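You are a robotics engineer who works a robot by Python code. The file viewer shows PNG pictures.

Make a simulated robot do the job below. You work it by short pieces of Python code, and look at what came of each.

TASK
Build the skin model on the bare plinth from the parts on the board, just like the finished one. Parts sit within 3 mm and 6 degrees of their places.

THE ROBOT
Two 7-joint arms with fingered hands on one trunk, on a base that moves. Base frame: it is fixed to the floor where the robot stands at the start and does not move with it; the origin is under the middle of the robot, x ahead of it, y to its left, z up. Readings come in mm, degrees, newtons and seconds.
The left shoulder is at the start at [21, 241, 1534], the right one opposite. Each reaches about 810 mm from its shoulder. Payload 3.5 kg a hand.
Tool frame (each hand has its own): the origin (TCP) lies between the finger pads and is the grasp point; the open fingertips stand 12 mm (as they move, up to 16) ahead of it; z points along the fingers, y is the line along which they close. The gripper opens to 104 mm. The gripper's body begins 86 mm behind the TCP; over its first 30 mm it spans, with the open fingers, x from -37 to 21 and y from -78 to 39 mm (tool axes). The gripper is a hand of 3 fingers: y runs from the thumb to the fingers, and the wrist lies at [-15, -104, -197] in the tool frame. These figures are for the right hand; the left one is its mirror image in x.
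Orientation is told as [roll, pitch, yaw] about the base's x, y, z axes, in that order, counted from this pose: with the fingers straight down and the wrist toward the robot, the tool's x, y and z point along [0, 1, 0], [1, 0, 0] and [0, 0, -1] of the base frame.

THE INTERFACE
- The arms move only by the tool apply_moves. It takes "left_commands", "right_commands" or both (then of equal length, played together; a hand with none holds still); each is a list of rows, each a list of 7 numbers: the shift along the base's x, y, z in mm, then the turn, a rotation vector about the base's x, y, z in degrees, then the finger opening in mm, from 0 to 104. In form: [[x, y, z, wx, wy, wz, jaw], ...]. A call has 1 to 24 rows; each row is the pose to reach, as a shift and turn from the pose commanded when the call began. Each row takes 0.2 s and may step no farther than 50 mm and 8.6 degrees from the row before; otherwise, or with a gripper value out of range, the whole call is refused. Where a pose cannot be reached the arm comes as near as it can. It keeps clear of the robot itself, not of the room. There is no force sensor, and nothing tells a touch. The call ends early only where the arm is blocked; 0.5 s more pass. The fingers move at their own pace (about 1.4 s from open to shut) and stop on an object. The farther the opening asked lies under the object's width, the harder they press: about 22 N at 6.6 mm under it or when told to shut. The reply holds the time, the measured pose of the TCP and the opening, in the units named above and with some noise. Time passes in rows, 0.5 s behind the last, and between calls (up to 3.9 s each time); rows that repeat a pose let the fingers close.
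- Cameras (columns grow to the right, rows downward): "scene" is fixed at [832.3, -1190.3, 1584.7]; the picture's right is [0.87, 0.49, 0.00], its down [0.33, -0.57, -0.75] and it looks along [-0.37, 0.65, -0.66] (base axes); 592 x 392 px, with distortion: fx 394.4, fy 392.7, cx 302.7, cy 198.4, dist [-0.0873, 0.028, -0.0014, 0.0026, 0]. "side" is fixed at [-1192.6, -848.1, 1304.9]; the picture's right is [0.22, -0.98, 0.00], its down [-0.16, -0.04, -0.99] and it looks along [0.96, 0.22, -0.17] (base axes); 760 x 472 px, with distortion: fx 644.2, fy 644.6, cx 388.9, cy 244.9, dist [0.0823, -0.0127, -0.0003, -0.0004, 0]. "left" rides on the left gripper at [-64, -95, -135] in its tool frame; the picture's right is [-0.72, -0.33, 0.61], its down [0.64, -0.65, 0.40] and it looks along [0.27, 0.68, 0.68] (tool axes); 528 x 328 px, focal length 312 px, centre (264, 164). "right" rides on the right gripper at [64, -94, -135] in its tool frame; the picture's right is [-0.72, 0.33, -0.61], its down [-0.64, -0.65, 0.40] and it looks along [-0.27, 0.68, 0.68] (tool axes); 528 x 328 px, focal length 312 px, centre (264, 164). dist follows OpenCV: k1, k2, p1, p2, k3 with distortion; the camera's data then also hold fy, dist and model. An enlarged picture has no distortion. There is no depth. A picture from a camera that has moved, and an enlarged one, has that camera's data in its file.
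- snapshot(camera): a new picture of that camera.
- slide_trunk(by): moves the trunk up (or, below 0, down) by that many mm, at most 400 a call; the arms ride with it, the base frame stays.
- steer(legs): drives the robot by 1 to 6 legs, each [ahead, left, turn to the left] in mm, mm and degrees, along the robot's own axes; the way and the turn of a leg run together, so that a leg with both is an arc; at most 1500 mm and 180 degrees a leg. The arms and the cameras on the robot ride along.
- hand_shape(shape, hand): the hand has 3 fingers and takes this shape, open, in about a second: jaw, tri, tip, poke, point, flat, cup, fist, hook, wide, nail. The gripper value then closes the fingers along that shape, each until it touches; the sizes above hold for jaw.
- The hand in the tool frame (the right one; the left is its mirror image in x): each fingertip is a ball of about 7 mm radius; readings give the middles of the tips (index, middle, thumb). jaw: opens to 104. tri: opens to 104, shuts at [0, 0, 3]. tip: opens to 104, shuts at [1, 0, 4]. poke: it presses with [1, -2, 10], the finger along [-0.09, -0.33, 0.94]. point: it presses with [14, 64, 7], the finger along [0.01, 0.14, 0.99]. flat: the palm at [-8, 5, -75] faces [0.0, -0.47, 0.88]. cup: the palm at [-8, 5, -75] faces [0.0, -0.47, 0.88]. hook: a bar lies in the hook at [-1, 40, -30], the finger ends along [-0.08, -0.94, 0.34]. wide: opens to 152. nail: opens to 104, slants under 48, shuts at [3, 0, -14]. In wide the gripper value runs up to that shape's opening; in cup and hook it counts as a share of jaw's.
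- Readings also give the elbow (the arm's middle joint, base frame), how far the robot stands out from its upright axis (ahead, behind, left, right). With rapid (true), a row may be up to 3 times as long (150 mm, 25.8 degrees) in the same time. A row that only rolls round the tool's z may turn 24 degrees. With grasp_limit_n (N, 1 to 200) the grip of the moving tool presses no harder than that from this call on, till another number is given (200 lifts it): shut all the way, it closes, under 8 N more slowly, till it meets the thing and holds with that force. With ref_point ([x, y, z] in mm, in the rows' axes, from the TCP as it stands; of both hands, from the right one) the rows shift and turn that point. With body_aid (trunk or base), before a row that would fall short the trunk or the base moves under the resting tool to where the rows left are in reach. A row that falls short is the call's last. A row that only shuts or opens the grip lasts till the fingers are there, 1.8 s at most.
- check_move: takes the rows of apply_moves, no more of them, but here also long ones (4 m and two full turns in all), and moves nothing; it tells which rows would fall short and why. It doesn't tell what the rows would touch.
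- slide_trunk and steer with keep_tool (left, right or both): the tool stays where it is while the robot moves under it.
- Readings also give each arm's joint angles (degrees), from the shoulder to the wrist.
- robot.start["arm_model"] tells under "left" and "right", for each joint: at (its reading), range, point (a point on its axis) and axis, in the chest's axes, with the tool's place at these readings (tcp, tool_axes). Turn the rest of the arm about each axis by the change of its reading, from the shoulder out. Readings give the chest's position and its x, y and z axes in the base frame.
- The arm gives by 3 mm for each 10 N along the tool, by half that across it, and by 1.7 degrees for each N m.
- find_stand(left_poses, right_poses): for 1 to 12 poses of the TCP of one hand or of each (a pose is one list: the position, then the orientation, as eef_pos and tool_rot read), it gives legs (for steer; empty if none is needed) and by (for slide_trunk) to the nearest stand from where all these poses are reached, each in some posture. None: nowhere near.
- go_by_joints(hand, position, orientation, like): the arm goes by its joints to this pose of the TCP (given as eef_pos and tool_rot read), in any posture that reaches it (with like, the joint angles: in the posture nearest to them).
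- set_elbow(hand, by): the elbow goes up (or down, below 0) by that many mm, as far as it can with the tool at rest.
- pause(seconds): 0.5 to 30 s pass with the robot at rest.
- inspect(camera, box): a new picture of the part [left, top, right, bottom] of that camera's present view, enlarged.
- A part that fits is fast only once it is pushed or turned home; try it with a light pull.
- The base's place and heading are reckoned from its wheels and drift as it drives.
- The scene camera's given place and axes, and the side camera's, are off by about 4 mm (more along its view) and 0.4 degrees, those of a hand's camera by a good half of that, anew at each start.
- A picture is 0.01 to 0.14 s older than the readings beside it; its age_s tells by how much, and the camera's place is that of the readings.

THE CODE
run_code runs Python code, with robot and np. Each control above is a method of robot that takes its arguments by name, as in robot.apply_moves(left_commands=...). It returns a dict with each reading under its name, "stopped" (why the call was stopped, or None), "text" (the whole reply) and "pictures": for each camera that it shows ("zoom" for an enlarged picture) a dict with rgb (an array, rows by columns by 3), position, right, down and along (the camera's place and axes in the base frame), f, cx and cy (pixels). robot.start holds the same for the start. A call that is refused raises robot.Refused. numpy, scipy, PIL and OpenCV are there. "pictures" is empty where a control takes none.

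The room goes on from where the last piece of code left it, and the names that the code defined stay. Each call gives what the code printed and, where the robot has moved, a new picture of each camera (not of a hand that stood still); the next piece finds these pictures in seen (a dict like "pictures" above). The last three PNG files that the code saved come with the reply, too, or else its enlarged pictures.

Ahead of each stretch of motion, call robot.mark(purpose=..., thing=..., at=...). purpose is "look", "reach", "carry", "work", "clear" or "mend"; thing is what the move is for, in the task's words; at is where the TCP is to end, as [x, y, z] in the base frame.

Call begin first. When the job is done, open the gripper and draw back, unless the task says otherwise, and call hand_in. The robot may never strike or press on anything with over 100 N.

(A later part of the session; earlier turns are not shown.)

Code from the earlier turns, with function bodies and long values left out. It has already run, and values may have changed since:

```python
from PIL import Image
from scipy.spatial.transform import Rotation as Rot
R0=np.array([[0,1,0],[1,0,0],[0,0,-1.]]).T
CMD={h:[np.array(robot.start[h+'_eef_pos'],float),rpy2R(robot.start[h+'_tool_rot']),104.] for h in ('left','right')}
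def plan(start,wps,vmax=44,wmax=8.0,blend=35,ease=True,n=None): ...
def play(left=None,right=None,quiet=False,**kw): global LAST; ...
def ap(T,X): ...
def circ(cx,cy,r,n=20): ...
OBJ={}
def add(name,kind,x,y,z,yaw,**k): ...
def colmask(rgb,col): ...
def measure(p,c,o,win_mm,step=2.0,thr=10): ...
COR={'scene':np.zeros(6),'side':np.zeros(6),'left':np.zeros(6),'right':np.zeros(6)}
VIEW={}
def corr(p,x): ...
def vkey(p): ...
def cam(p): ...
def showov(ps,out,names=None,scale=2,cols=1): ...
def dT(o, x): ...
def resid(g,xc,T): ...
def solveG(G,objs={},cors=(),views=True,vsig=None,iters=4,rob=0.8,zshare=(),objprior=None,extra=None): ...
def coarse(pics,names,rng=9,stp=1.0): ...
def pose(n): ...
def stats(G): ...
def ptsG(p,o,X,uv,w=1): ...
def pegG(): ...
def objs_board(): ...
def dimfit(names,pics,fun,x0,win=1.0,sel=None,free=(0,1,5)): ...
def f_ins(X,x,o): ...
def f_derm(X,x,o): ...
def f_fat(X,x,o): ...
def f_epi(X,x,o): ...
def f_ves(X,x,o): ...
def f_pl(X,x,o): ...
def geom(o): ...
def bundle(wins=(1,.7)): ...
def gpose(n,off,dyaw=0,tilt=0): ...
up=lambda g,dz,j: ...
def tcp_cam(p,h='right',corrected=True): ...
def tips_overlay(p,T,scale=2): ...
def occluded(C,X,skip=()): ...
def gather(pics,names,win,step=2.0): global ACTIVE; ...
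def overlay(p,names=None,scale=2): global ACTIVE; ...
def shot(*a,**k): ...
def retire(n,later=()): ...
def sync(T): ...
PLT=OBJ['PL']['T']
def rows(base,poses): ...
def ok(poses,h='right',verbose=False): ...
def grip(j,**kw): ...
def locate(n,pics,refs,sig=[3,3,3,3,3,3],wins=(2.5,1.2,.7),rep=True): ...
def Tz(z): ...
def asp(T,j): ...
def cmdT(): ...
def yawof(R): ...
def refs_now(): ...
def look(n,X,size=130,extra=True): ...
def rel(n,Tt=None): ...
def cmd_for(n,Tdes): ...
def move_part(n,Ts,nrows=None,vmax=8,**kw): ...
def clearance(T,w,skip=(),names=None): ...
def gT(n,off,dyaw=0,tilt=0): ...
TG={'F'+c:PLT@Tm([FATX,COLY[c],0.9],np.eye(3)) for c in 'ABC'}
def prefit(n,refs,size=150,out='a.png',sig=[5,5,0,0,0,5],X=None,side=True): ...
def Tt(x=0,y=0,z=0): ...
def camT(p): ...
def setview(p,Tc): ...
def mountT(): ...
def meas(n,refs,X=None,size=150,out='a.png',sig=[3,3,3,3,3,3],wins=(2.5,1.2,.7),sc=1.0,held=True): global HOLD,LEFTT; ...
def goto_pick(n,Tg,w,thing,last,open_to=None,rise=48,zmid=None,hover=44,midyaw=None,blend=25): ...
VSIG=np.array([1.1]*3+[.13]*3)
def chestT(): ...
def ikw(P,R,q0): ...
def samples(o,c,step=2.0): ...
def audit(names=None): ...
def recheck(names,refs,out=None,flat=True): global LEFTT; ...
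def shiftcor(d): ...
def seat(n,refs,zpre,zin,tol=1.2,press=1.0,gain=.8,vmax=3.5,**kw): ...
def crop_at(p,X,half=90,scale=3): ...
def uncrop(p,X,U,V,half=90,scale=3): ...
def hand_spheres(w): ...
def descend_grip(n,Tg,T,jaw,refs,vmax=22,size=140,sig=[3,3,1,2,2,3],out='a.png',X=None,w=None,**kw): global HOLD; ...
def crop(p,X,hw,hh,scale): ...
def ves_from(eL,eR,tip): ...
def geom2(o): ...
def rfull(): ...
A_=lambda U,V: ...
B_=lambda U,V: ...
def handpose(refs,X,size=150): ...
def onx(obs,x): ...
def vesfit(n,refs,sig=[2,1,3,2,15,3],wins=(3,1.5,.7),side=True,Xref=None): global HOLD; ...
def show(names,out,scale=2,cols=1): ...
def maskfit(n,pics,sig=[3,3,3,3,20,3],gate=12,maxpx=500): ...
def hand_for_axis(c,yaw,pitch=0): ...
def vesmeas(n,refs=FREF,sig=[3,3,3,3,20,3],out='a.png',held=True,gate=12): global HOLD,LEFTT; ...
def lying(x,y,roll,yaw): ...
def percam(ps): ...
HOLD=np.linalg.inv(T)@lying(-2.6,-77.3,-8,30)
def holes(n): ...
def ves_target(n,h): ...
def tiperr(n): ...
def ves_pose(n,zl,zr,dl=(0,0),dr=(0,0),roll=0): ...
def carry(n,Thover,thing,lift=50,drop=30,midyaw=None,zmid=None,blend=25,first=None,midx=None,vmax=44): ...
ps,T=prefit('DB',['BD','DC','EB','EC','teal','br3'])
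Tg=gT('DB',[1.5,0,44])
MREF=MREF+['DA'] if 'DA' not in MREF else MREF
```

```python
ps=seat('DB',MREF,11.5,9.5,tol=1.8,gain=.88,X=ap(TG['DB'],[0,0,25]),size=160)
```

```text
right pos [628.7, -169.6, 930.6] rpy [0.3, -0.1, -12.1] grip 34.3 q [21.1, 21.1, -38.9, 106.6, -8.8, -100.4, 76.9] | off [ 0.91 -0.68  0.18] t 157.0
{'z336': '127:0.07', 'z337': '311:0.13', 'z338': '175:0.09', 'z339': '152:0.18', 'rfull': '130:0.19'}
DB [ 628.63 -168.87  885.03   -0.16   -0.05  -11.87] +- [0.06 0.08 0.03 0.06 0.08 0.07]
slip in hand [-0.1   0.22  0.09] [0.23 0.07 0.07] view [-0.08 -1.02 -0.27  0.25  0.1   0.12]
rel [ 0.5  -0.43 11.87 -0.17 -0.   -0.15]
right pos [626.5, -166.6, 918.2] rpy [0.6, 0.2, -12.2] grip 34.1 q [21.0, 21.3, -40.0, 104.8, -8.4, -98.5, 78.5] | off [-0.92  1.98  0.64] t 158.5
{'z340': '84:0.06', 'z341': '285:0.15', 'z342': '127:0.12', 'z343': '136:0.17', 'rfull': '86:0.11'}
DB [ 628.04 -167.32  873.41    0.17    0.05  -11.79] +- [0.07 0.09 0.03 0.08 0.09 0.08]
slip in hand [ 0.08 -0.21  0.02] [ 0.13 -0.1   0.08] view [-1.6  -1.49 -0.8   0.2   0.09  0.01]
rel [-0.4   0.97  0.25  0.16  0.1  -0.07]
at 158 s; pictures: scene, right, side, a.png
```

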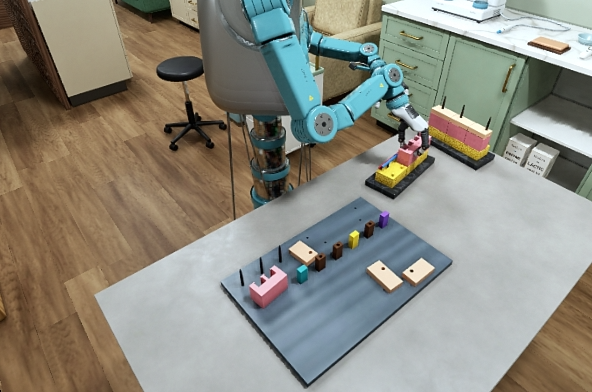

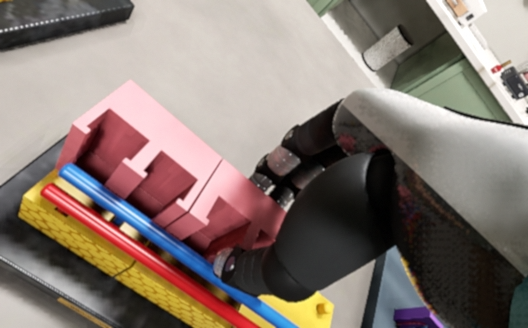

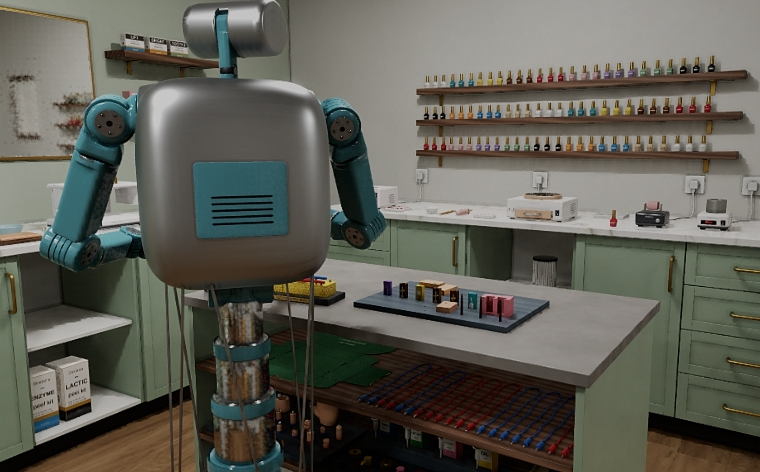

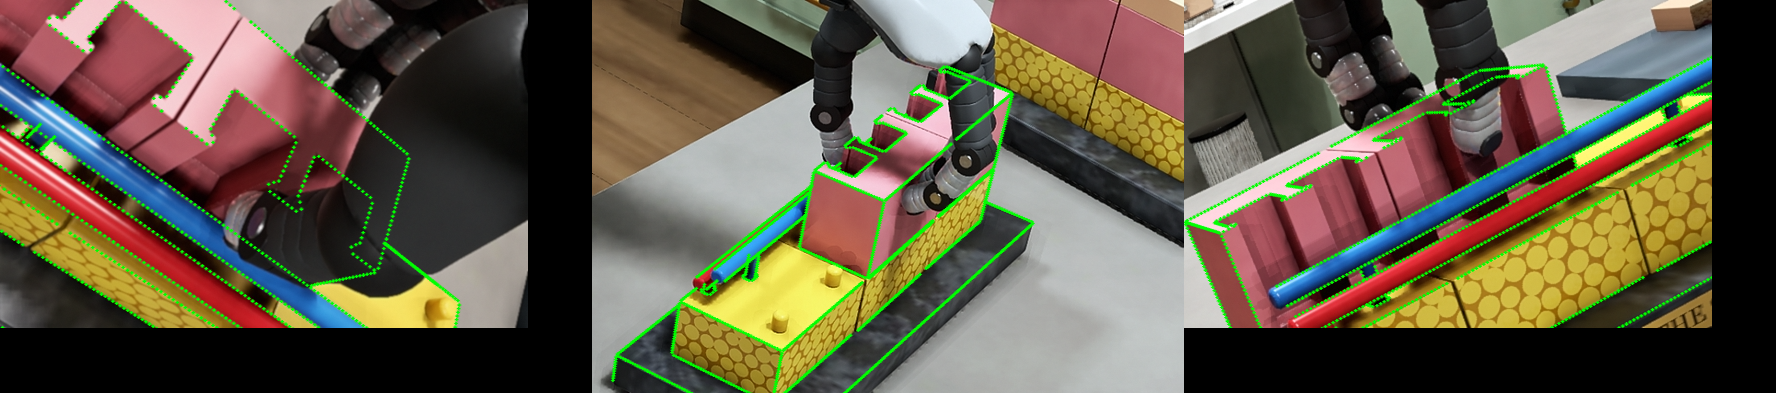

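```python
Tg=gT('DC',[1.5,0,44])
r=goto_pick('DC',Tg,56,'wide dermis block','middle dermis block',open_to=52,rise=40)
ps,T=prefit('DC',['BD','EA','teal','br3','h1','h2','h3'])
recheck(['DB','DA'],['FA','FB','FC','PL','red','blue']);
for n in ['FA','FB','FC','DA','DB']: print(n,np.round(ap(np.linalg.inv(PLT),OBJ[n]['T'][:3,3]),2), round(pose(n)[5],2))
for n in ['MFA','MFB','MFC','MDA','MDB','MDC']: print(n,np.round(ap(np.linalg.inv(OBJ['MPL']['T']),OBJ[n]['T'][:3,3]),2))
```

```text
right pos [511.7, -768.7, 919.5] rpy [0.0, 0.0, -13.1] grip 54.4 q [-50.6, 20.2, 65.1, 93.8, 65.6, -47.9, -17.7] | off [ 0.93  0.14 -1.18] t 163.6
{'z344': '275:0.05', 'z345': '294:0.08', 'z346': '282:0.09', 'rfull': '291:0.11'}
DC moved [-0.02 -0.05  0.    0.   -0.   -0.15] | tcp-cmd [-0.16  1.09 -1.75] [ 0.03  0.04 -0.23] view [ 0.68  1.33 -0.5  -0.03  0.03  0.06]
placed DB [-0.58  1.24  0.11  0.16  0.1  -0.14]
placed DA [-0.43  0.27  0.01  0.03 -0.2  -0.17]
{'z347': '1661:0.18', 'z348': '1267:0.18', 'z349': '901:0.11'}
FA [-0.58 74.96  0.86] -12.34
FB [-0.07  7.21  0.7 ] -11.72
FC [ -0.43 -67.46   0.78] -12.37
DA [ 9.02 75.25 34.85] -12.51
DB [ 9.31  8.55 34.82] -11.86
MFA [-1.01 75.34  0.  ]
MFB [-0.89  8.17  0.  ]
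MFC [ -1.15 -66.86   0.  ]
MDA [ 9.12 75.23 34.  ]
MDB [ 9.28  8.54 34.  ]
MDC [  8.87 -66.87  34.  ]
at 164 s; pictures: scene, right, side, a.png
```

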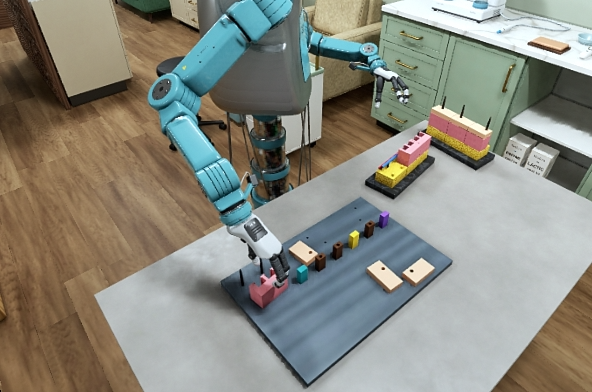

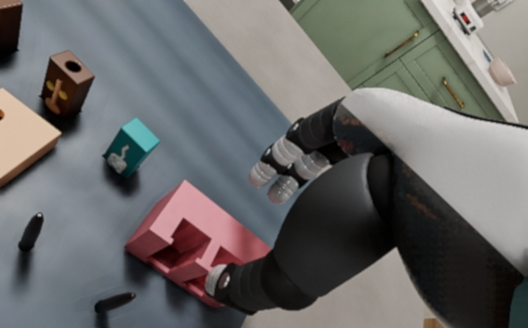

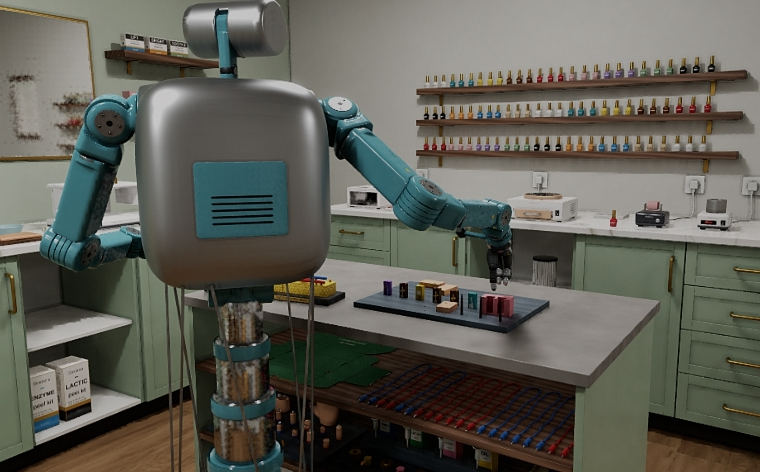

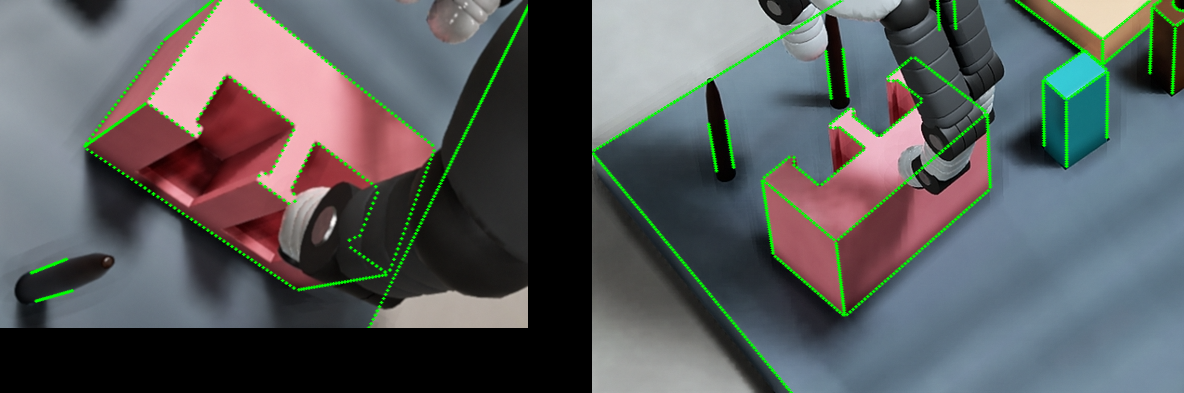

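```python
Tg=gT('DC',[1.5,0,44]); print(clearance(Tg,56,skip=('DC',)))
ps=descend_grip('DC',Tg,T,28,['BD','EA','teal','br3','h1','h2','h3'],grasp_limit_n=16)
```

```text
{}
right pos [510.6, -769.7, 878.7] rpy [-0.1, 0.2, -12.6] grip 36.8 q [-46.8, 20.3, 61.1, 86.9, 66.2, -43.5, -23.4] | off [-0.31  0.28  0.27] t 165.9
[[6.2, 24.6, 3.9], [-11.2, 25.6, 2.8], [0.0, -24.6, 1.9]]
{'z350': '239:0.05', 'z351': '226:0.05', 'z352': '243:0.09', 'rfull': '249:0.09'}
DC [ 510.2  -768.77  832.74    0.08    0.09  -12.81] +- [0.05 0.04 0.04 0.05 0.07 0.05]
shifted [ 0.92 -0.21  0.06  0.08  0.09  0.15] tcp-want [-0.41  0.8   1.19]
hold [-0.62  0.08 45.13] [ 0.17 -0.   -0.27]
at 166 s; pictures: scene, right, side, a.png
```

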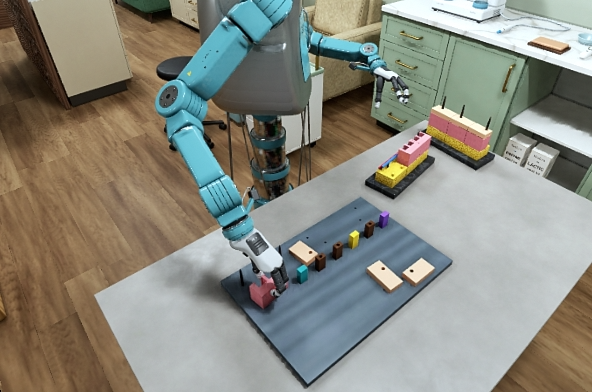

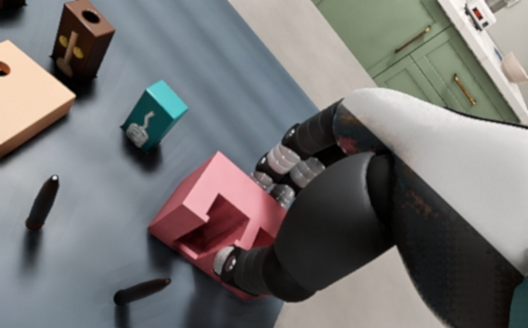

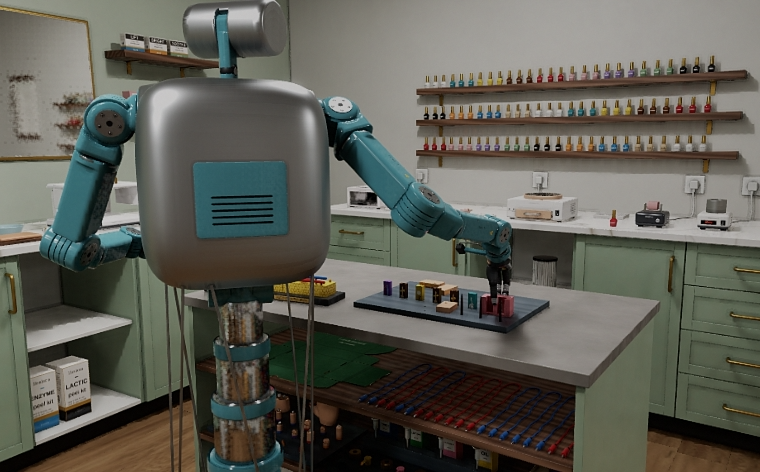

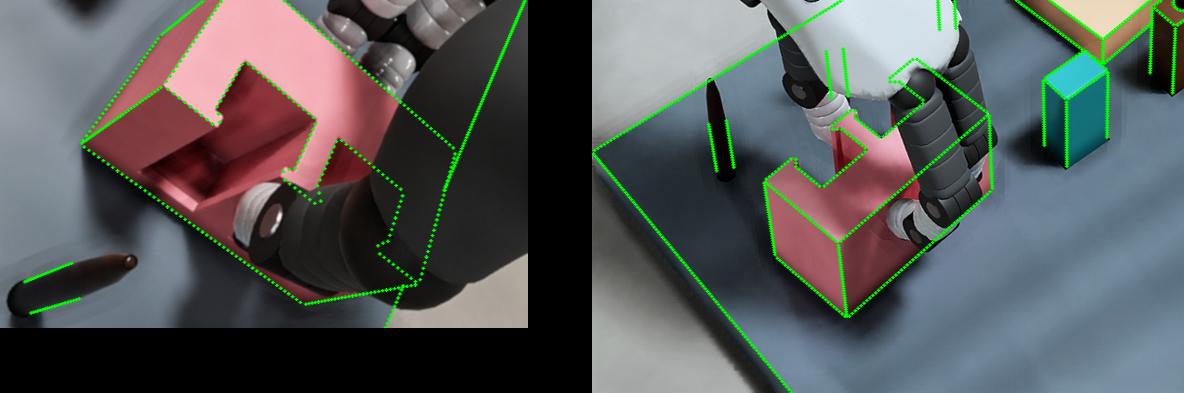

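```python
MREF=MREF+['DB']
r=carry('DC',TG['DC']@Tt(4,-4,15),'wide dermis block',lift=78,drop=26,midx=600)
ps=meas('DC',MREF,X=ap(TG['DC'],[0,0,25]),size=170)
```

```text
right pos [613.8, -246.7, 932.2] rpy [0.0, 0.2, -12.0] grip 36.4 q [0.7, 11.0, -13.6, 119.7, -20.5, -94.0, 52.8] | off [ 0.11  0.88 -0.85] t 169.6
{'z353': '271:0.08', 'z354': '329:0.17', 'z355': '228:0.13', 'z356': '24:0.04', 'rfull': '265:0.18'}
DC [ 614.1  -244.44  888.17   -0.22   -0.18  -12.13] +- [0.04 0.05 0.03 0.05 0.06 0.04]
slip in hand [-0.45 -0.02 -0.33] [-0.48  0.15  0.08] view [-0.49 -1.34 -0.68  0.33  0.11  0.14]
rel [ 2.84 -2.55 14.95 -0.25 -0.17  0.24]
at 170 s; pictures: scene, right, side, a.png
```

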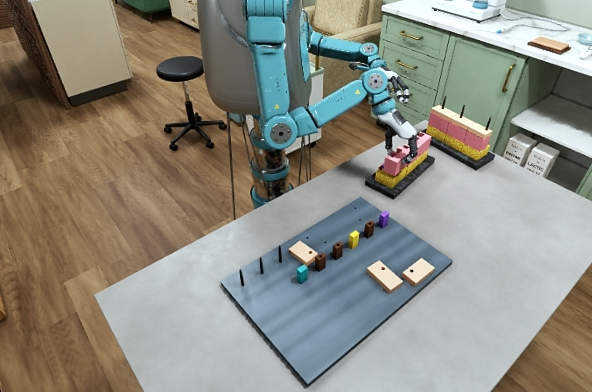

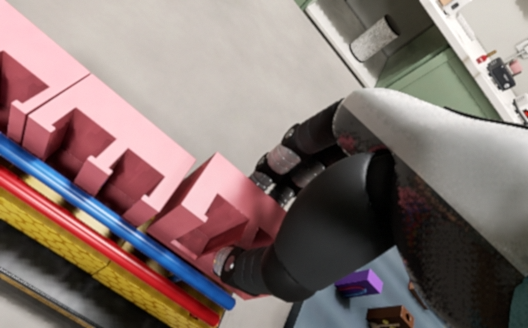

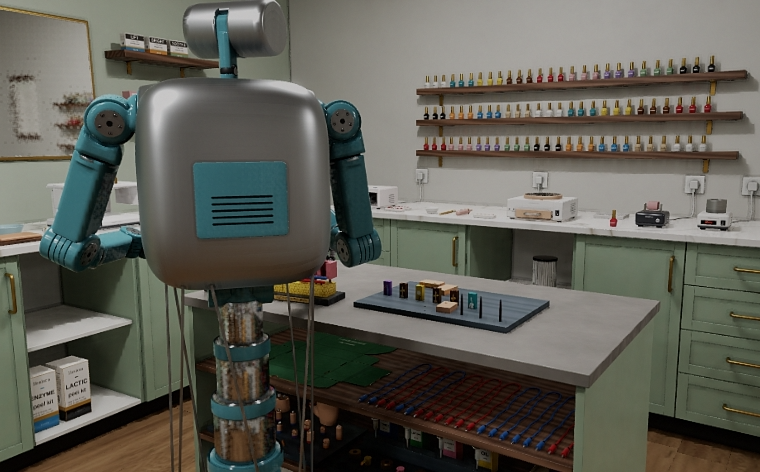

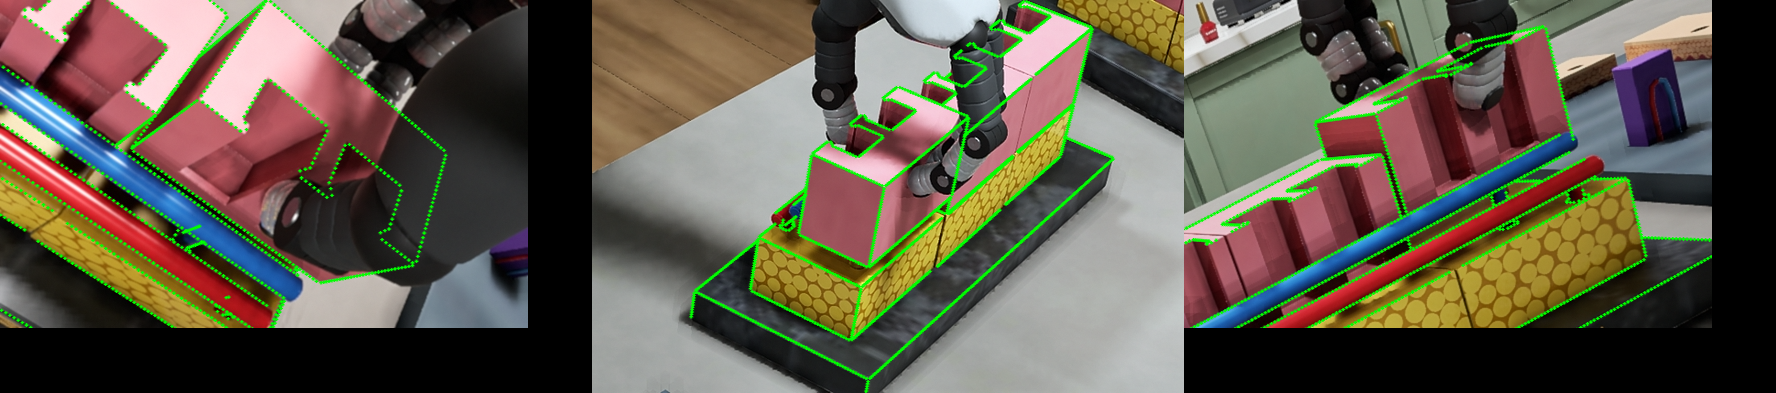

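```python
ps=seat('DC',MREF,11.5,9.5,tol=1.8,gain=.88,X=ap(TG['DC'],[0,0,25]),size=160)
```

```text
right pos [612.2, -243.6, 929.5] rpy [0.0, 0.2, -12.4] grip 36.4 q [1.1, 12.6, -15.6, 119.0, -19.9, -94.4, 55.7] | off [ 0.4   1.45 -0.09] t 170.5
{'z357': '134:0.08', 'z358': '326:0.12', 'z359': '199:0.16', 'z360': '10:1.20', 'rfull': '144:0.20'}
DC [ 612.74 -241.82  884.28    0.01   -0.01  -12.48] +- [0.06 0.08 0.04 0.06 0.08 0.06]
slip in hand [-0.09  0.18 -0.08] [0.22 0.15 0.09] view [-0.01  1.35 -0.57  0.25  0.12  0.08]
rel [ 0.95 -0.28 11.05 -0.02 -0.01 -0.11]
right pos [611.8, -243.2, 917.2] rpy [0.0, 0.2, -12.4] grip 36.3 q [0.3, 12.5, -15.7, 117.4, -20.3, -92.3, 56.6] | off [ 0.75  1.43 -0.34] t 172.1
{'z361': '106:0.05', 'z362': '307:0.14', 'z363': '155:0.17', 'z364': '11:0.17', 'rfull': '103:0.12'}
DC [ 611.82 -241.7   873.2     0.14   -0.07  -12.58] +- [0.06 0.09 0.04 0.07 0.08 0.07]
slip in hand [0.09 0.19 0.01] [ 0.22 -0.21 -0.06] view [-1.19 -1.8   0.58  0.12  0.27  0.02]
rel [ 0.02 -0.37 -0.03  0.11 -0.07 -0.21]
at 172 s; pictures: scene, right, side, a.png
```

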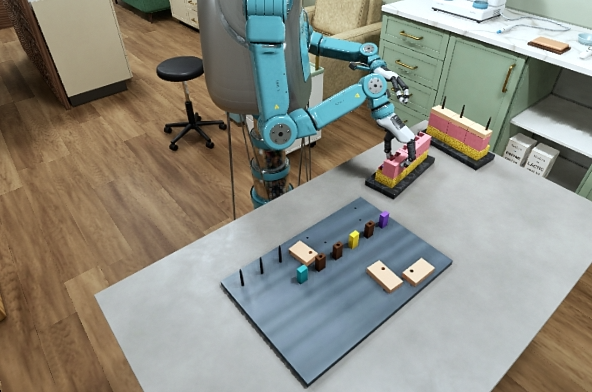

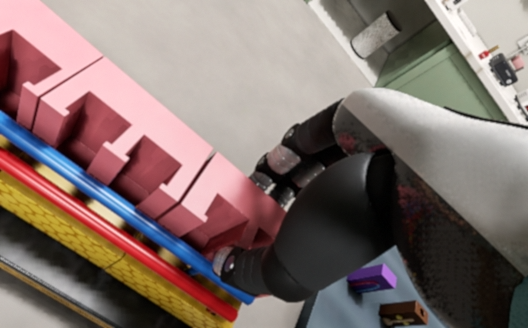

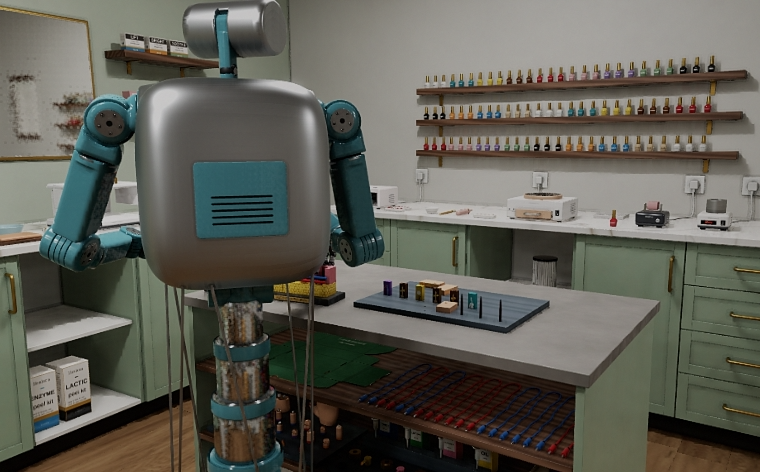

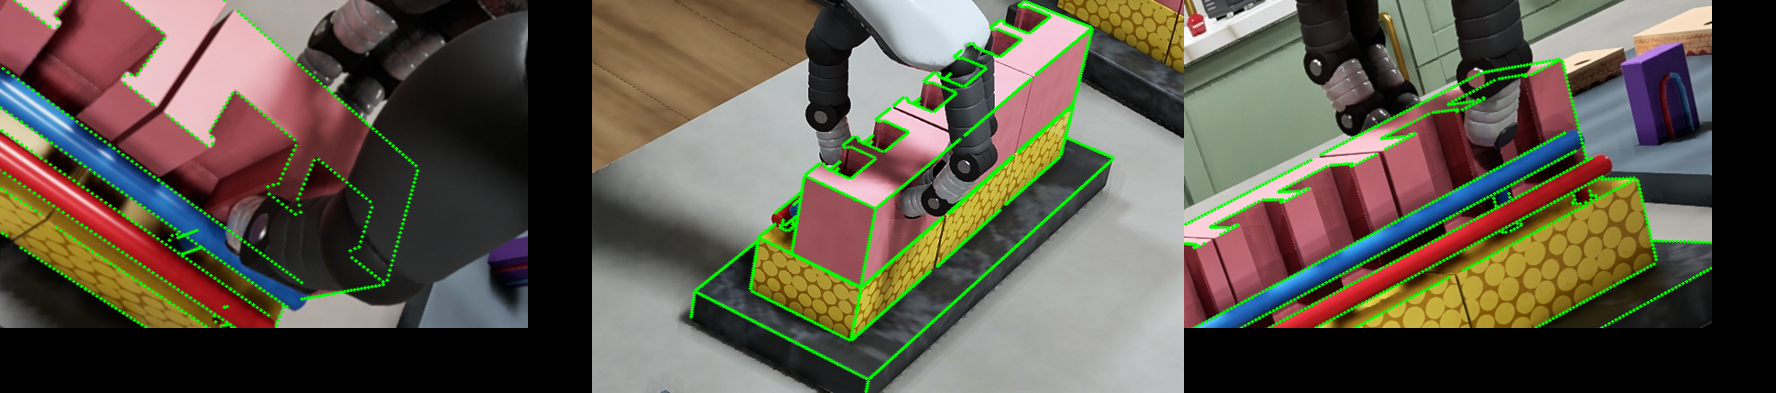

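```python
Tg=gT('purple',[0.7,2.5,-0.7]); print(clearance(Tg,30,skip=('purple',)))
r=goto_pick('purple',Tg,30,'purple insert','wide dermis block',open_to=52,rise=40,hover=30,zmid=958)
recheck(['DC','DB'],['FA','FB','FC','PL','red','blue','DA']);
MREF=MREF+['DC']
ps,T=prefit('purple',['BD','br1','yellow','EB','EC','br2'],size=110,X=ap(OBJ['purple']['T'],[0,0,-15]),sig=[3,3,1,0,0,4],out='b.png')
```

```text
{}
right pos [654.6, -433.0, 903.0] rpy [-0.1, -0.1, -20.9] grip 30.6 q [-15.1, 24.4, 12.4, 116.4, -1.6, -77.7, 51.5] | off [-0.8   0.57 -1.88] t 175.5
placed DC [ 0.05 -0.33 -0.13  0.11 -0.07 -0.45]
placed DB [-0.51  1.24  0.02  0.16  0.09 -0.13]
{'z365': '1797:0.19', 'z366': '1054:0.12', 'z367': '900:0.11'}
{'z368': '58:0.15', 'z369': '110:0.17', 'z370': '118:0.20', 'rfull': '81:0.70'}
purple moved [-0.17 -0.12  0.16 -0.    0.    1.99] | tcp-cmd [ 1.83 -1.04 -4.17] [-0.06 -0.32  0.28] view [-0.23  0.67  3.81  0.27  0.07 -0.06]
at 176 s; pictures: scene, right, side, b.png
```

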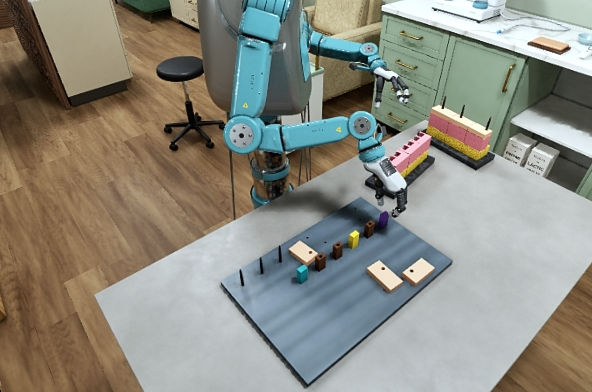

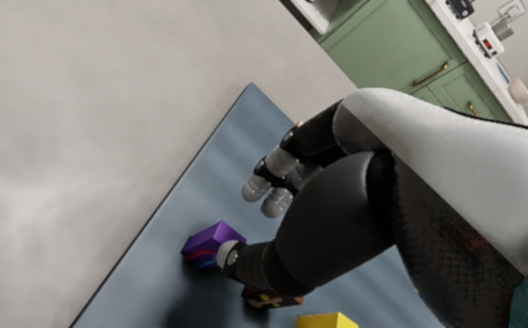

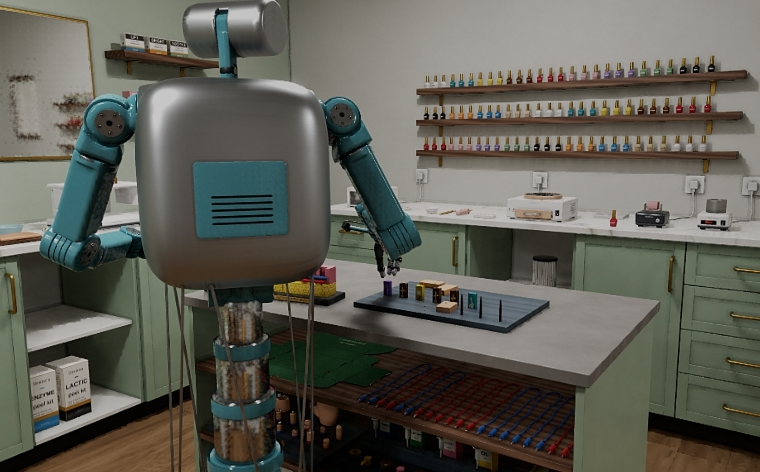

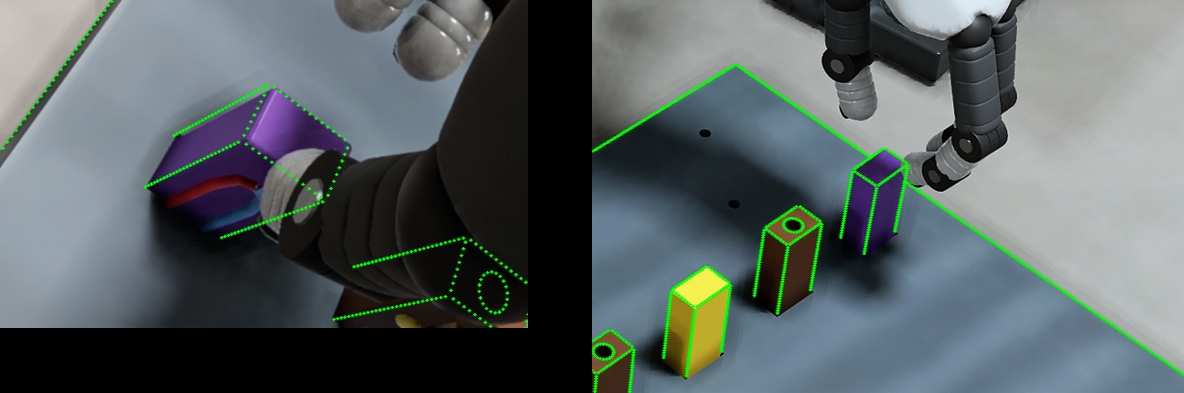

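```python
print(VSIG)
f=rfull(); c=shot('right',ap(OBJ['purple']['T'],[0,0,-15]),90)
print(vkey(c), VIEW.get(vkey(c)))
show([overlay(f,['BD','purple','br1','yellow','EB','EC'],1.7),overlay(c,['purple'],1.7)],'a.png',1,2)
```

```text
[1.1  1.1  1.1  0.13 0.13 0.13]
('right', (np.float64(589.0), np.float64(-339.2), np.float64(1038.1))) [-0.23  0.67  3.81  0.27  0.07 -0.06]
at 176 s; pictures: a.png
```

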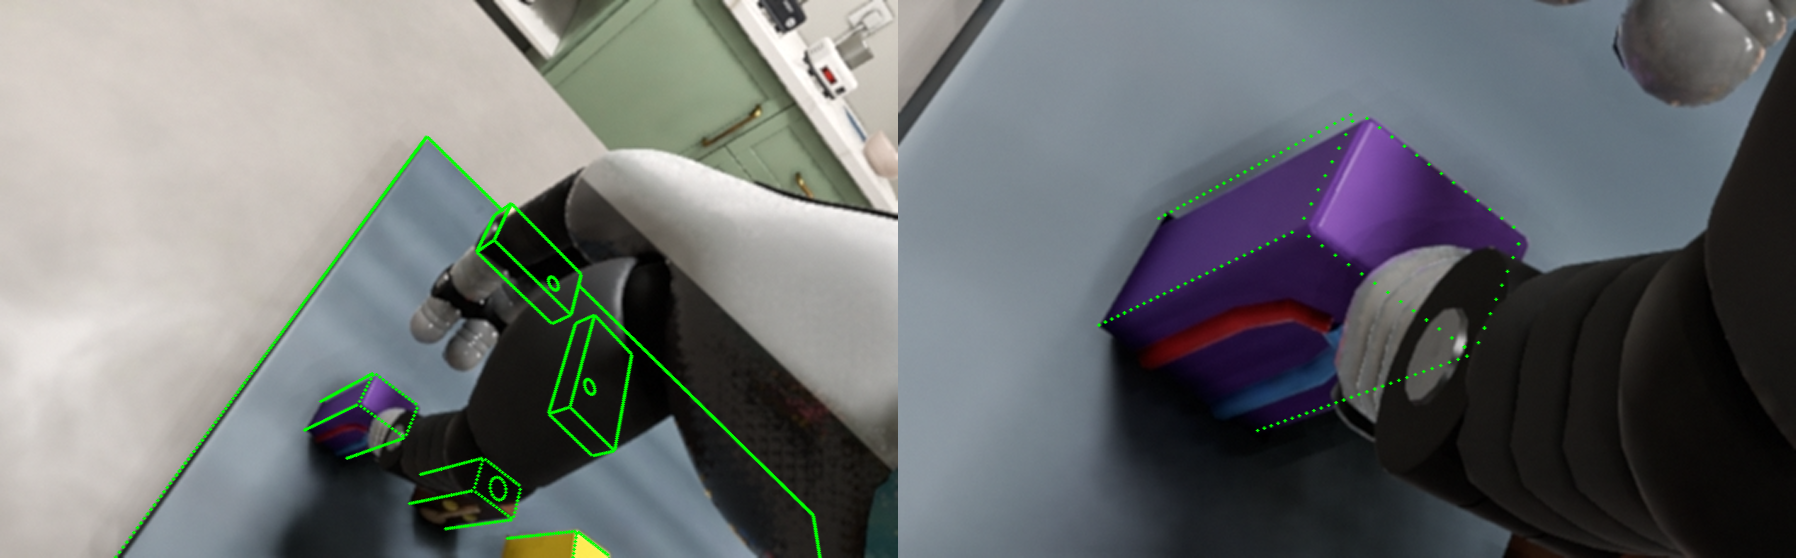

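```python
VIEW[vkey(c)]=np.zeros(6)
s=shot('scene',ap(OBJ['purple']['T'],[0,0,-15]),130); sd=shot('side',ap(OBJ['purple']['T'],[0,0,-15]),130); l=shot('left',ap(OBJ['purple']['T'],[0,0,-15]),100)
T0=OBJ['purple']['T'].copy()
for win in (3,1.5,.8):
    G=gather([c,f,s,sd],['purple','br1','yellow'],win,1.2); solveG(G,{'purple':[1,1,.5,.5,.5,2]},rob=1.5,objprior={'purple':T0})
stats(G); print(VIEW[vkey(c)],pose('purple')); T=tcp_cam(c); print(T[:3,3]-CMD['right'][0])
show([overlay(c,['purple'],1.1),overlay(f,['purple','br1','yellow','BD'],1.1),overlay(s,['purple','br1'],1.0),overlay(l,['purple'],1.0)],'a.png',1,2)
```

```text
{'z371': '113:0.07', 'rfull': '183:0.21', 'z372': '450:0.17', 'z373': '384:0.12'}
[-0.34 -1.02  0.25  0.2  -0.08 -0.08] [ 653.93 -435.74  875.56    0.06    0.13  -20.51]
[ 1.08  1.74 -1.47]
at 176 s; pictures: a.png
```

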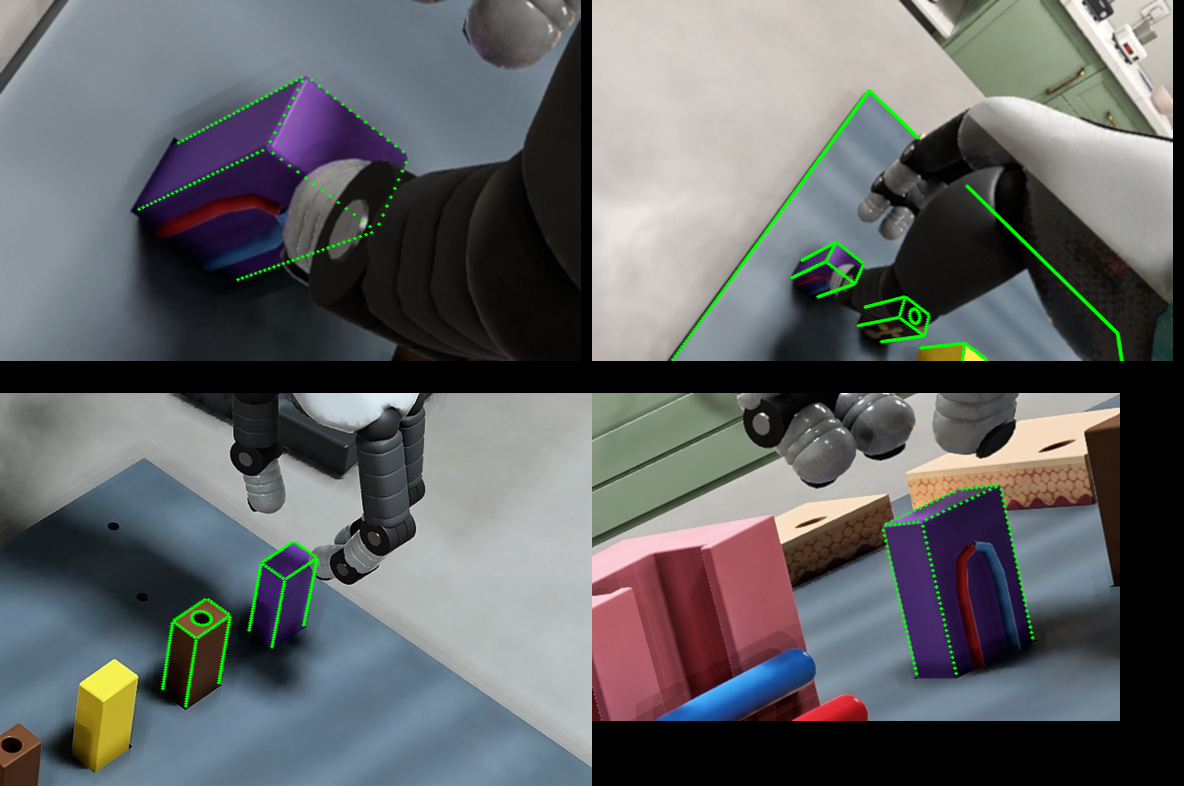

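```python
def fit_small(n,refs,sig,X=None,size=95,wins=(3,1.5,.8),out=None,fresh=True):
    X=ap(OBJ[n]['T'],[0,0,-15]) if X is None else X
    ps=[shot('right',X,size),shot('scene',X,140),shot('side',X,140),rfull()]
    if fresh: VIEW[vkey(ps[0])]=np.zeros(6)
    T0=OBJ[n]['T'].copy(); old=pose(n)
    for win in wins:
        G=gather(ps,refs+[n],win,1.2); solveG(G,{n:sig},rob=min(win,1.5),objprior={n:T0})
    stats(G); T=tcp_cam(ps[0]); print(n,'moved',pose(n)-old,'| tcp-cmd',T[:3,3]-CMD['right'][0],'view',VIEW[vkey(ps[0])])
    if out: show([overlay(p,[n]+refs,1.0) for p in (ps[0],ps[1],ps[3])],out,1,3)
    return ps,T
def take_small(n,off,T,jaw,refs,N,vmax=16,sig=[1.5,1.5,.7,2,2,3],tol=1.3,dyaw=0,**kw):
    global HOLD
    Tg=gT(n,off,dyaw); Tc=Tg@np.linalg.inv(T)@cmdT(); j=CMD['right'][2]; dz=cmdT()[2,3]-Tc[2,3]
    play(right=plan(CMD['right'],[asp(Tz(dz*0.6)@Tc,j),asp(Tc,j)],vmax=vmax,blend=0),quiet=True)
    ps,T=fit_small(n,refs,[.3,.3,.2,.1,.1,.5],**kw); e=T[:3,3]-Tg[:3,3]; print('before closing, tcp-want',e)
    pl=[]
    if np.linalg.norm(e)>5: print('TOO FAR OFF'); return
    if np.linalg.norm(e)>tol: Tc=Tt(*(-0.8*e))@Tc; pl=[asp(Tc,j)]
    r=play(right=pl+[asp(Tc,jaw)],grasp_limit_n=N); print(r['right_fingertips'])
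    ps,T=fit_small(n,refs,sig,out='a.png',**kw)
    HOLD=np.linalg.inv(T)@OBJ[n]['T']; print('hold',HOLD[:3,3],Rot.from_matrix(R0@HOLD[:3,:3]).as_euler('xyz',degrees=True))
    return ps
ps=take_small('purple',[0.7,2.5,0.3],T,4,['br1','yellow'],8)
```

```text
{'z375': '117:0.17', 'z376': '447:0.17', 'z377': '370:0.13', 'rfull': '219:0.23'}
purple moved [ 0.01  0.    0.06  0.01 -0.01  0.  ] | tcp-cmd [0.64 2.28 0.06] view [-0.45 -0.79 -0.08  0.12 -0.05 -0.02]
before closing, tcp-want [-0.43  0.55  1.53]
right pos [653.6, -436.4, 875.6] rpy [0.3, 0.2, -20.6] grip 12.4 q [-15.5, 23.0, 11.6, 112.0, -2.9, -72.6, 52.3] | off [-1.13 -0.58 -0.5 ] t 178.3
[[6.0, 10.8, 3.3], [-11.0, 12.2, 4.5], [0.0, -13.8, 2.2]]
{'z378': '100:0.19', 'z379': '443:0.18', 'z380': '352:0.12', 'rfull': '210:0.27'}
purple moved [-1.06  0.03  0.44  0.35 -0.99  0.94] | tcp-cmd [ 0.72  2.63 -0.16] view [-1.56 -0.76 -1.1   0.15 -0.09  0.  ]
hold [-3.26 -1.52 -0.14] [ 0.1  -0.95  1.07]
at 178 s; pictures: scene, right, side, a.png
```

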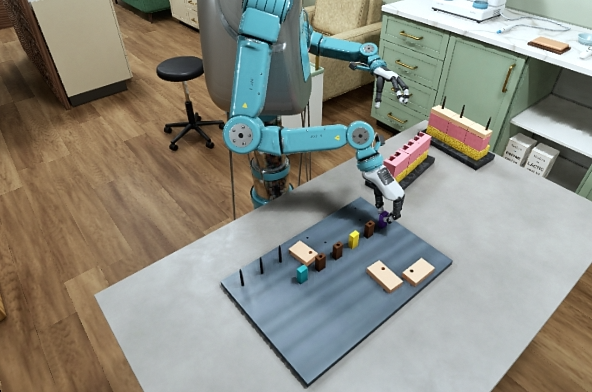

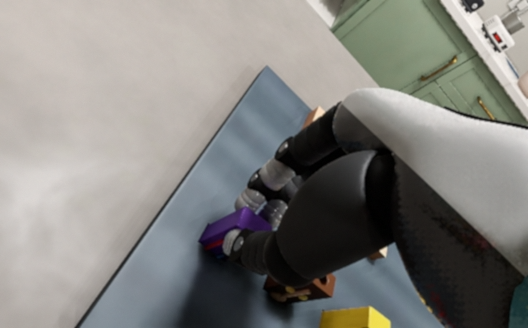

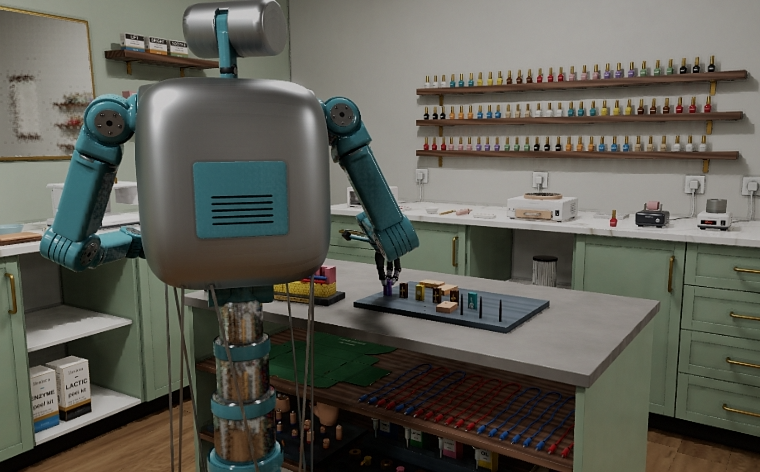

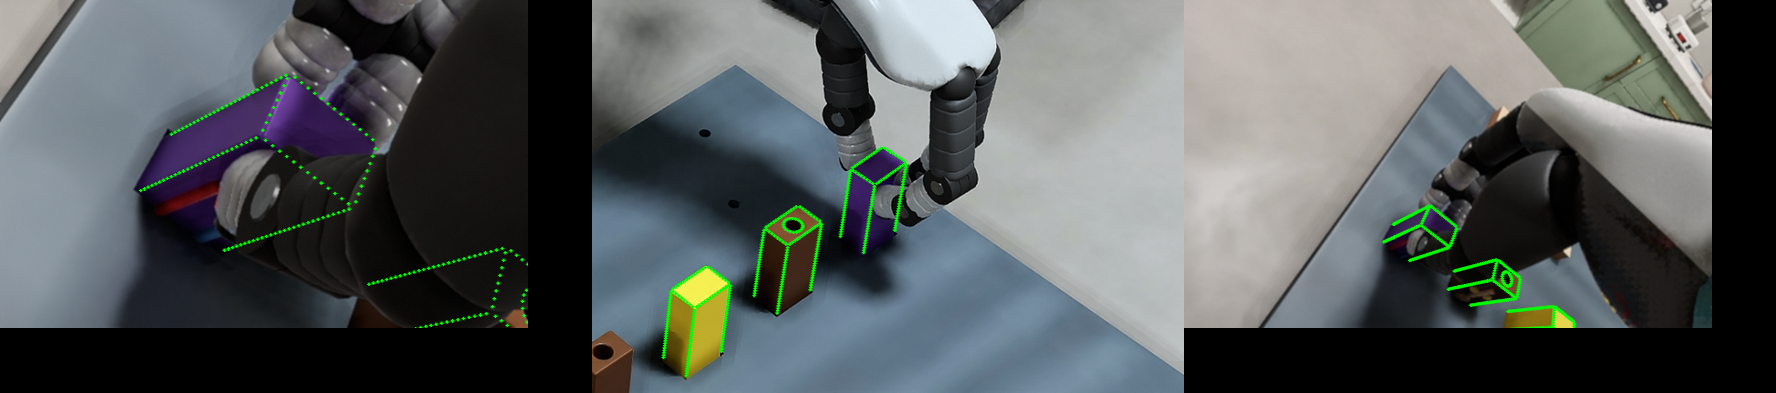

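```python
SLOT={'purple':('DC',1),'br1':('DC',-1),'yellow':('DB',1),'br2':('DB',-1),'br3':('DA',1),'teal':('DA',-1)}
for n,(d,s_) in SLOT.items(): TG[n]=OBJ[d]['T']@Tt(-9.55,15.1*s_,54)
r=carry('purple',TG['purple']@Tt(0,0,58),'purple insert',lift=60,drop=8,first=[3,9,20],midx=640)
X=ap(OBJ['purple']['T'],[0,0,-35])
ps=[shot(c,X,110) for c in('right','scene','left')]
show([overlay(p,['purple','DC'],1.0) for p in ps]+[Image.fromarray(np.asarray(p['rgb'])) for p in ps],'a.png',1,3)
```

```text
right pos [607.3, -223.6, 984.3] rpy [0.2, 1.0, -13.9] grip 11.8 q [9.3, 12.3, -19.4, 124.2, -19.1, -108.6, 55.4] | off [ 0.65  0.85 -0.37] t 180.9
at 181 s; pictures: scene, right, side, a.png
```

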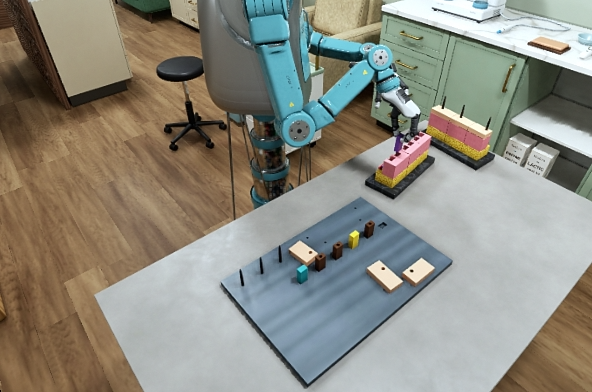

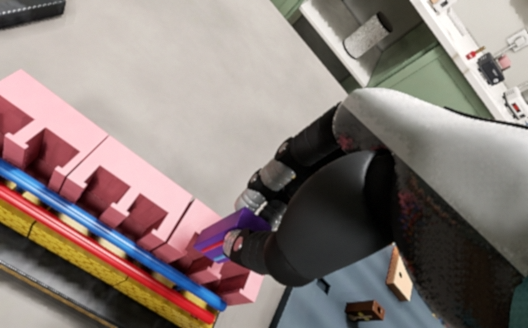

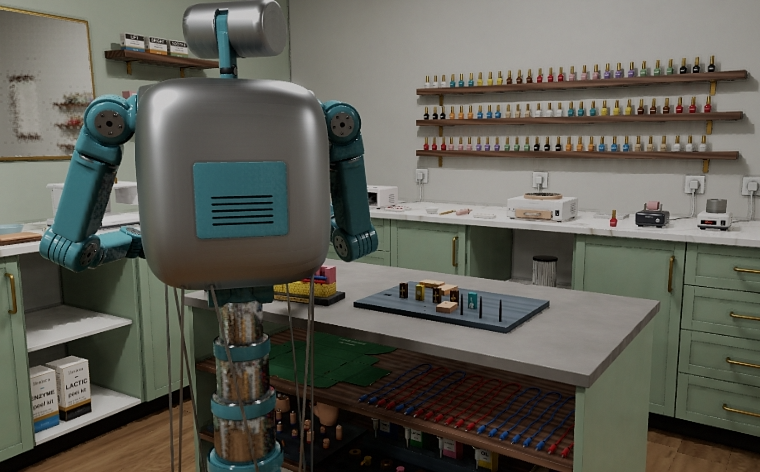

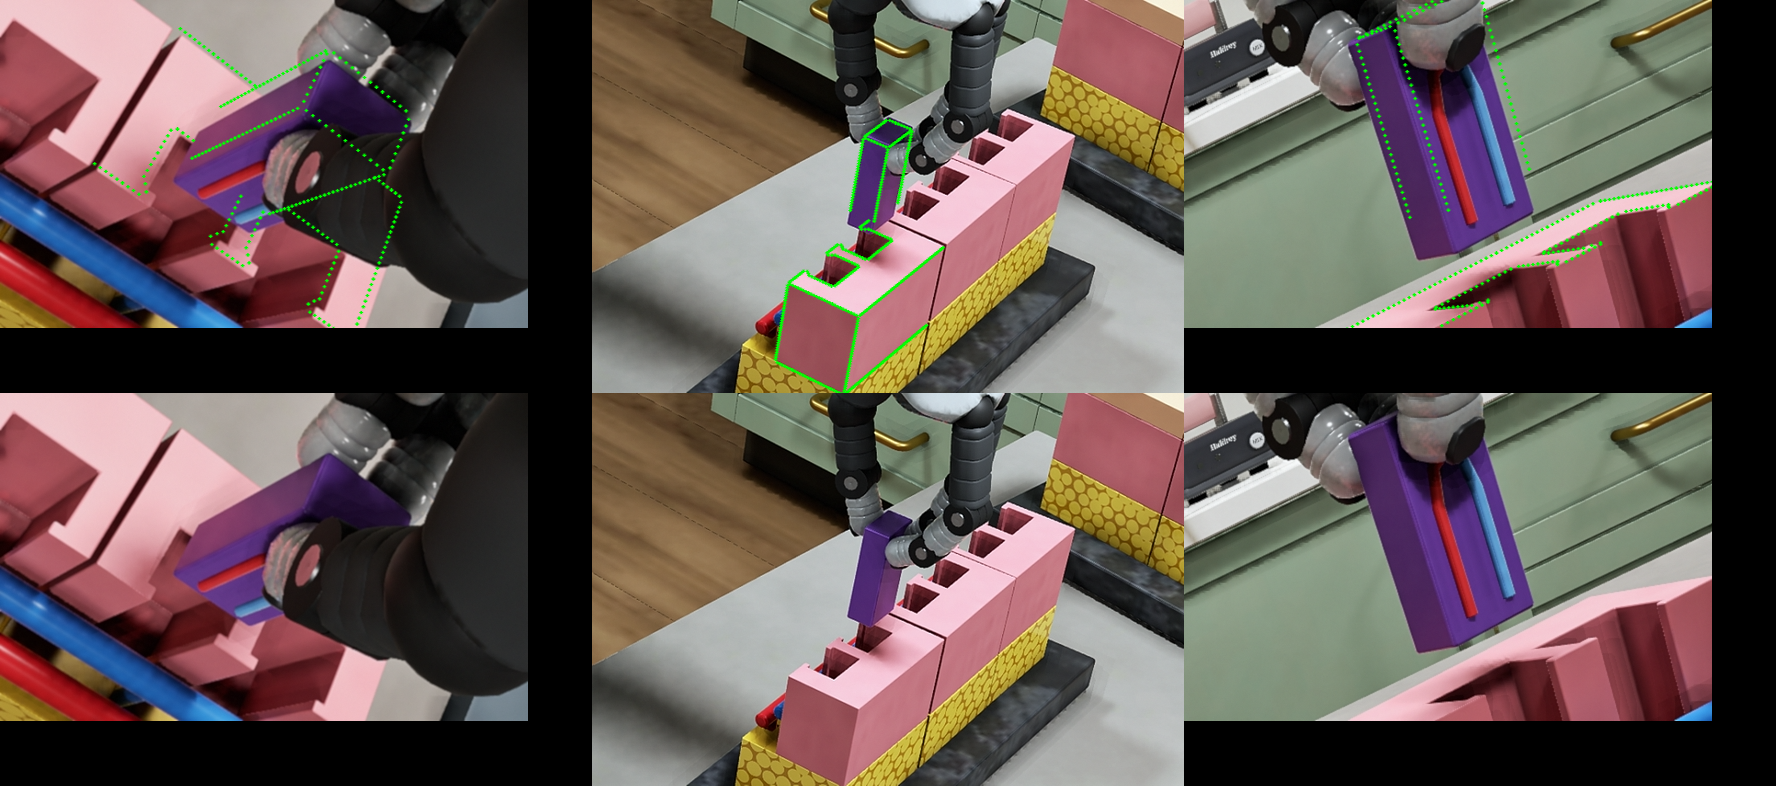

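```python
X=ap(OBJ['purple']['T'],[0,0,-38])
ps=meas('purple',MREF,X=X,size=130,out=None,sig=[3,3,3,3,3,3],wins=(2.5,1.2,.7))
o=OBJ['purple']
for L in (50,51,52,52.5,53,54,55):
    o['L']=L;o['bottom']=True;geom(o)
    G=gather(ps[:3],['purple'],1.5,1.0); s=''
    for g in G:
        k=g['X'][:,2]<-L+.01; r_=resid(g,COR[g['p']['cam']]+VIEW.get(vkey(g['p']),0),o['T'])/g['sc']
        s+=' %s %d %.2f'%(g['p']['cam'],k.sum(),np.median(np.abs(r_[k])) if k.sum() else -1)
    print(L,s)
```

```text
{'z384': '57:0.25', 'z385': '105:0.27', 'z386': '94:0.27', 'rfull': '63:0.40'}
purple [ 605.1  -223.82  985.53   -0.48   -0.58  -11.45] +- [0.11 0.14 0.11 0.51 0.4  0.49]
slip in hand [-0.03 -0.26 -0.3 ] [-0.87 -0.5   1.37] view [-1.73 -1.72 -0.13  0.06  0.13  0.2 ]
rel [-0.86  1.07 58.4  -0.62 -0.5   1.37]
50  right 10 0.98 scene 24 0.49 left 23 1.24
51  right 18 1.27 scene 24 0.32 left 33 0.83
52  right 16 0.95 scene 24 0.90 left 32 0.05
52.5  right 18 0.67 scene 24 1.25 left 32 0.54
53  right 18 0.49 scene 15 1.38 left 30 1.03
54  right 16 0.15 scene 2 1.39 left 0 -1.00
55  right 18 0.35 scene 0 -1.00 left 0 -1.00
at 181 s; pictures: 998_zoom.png, 1000_zoom.png, 1002_zoom.png
```

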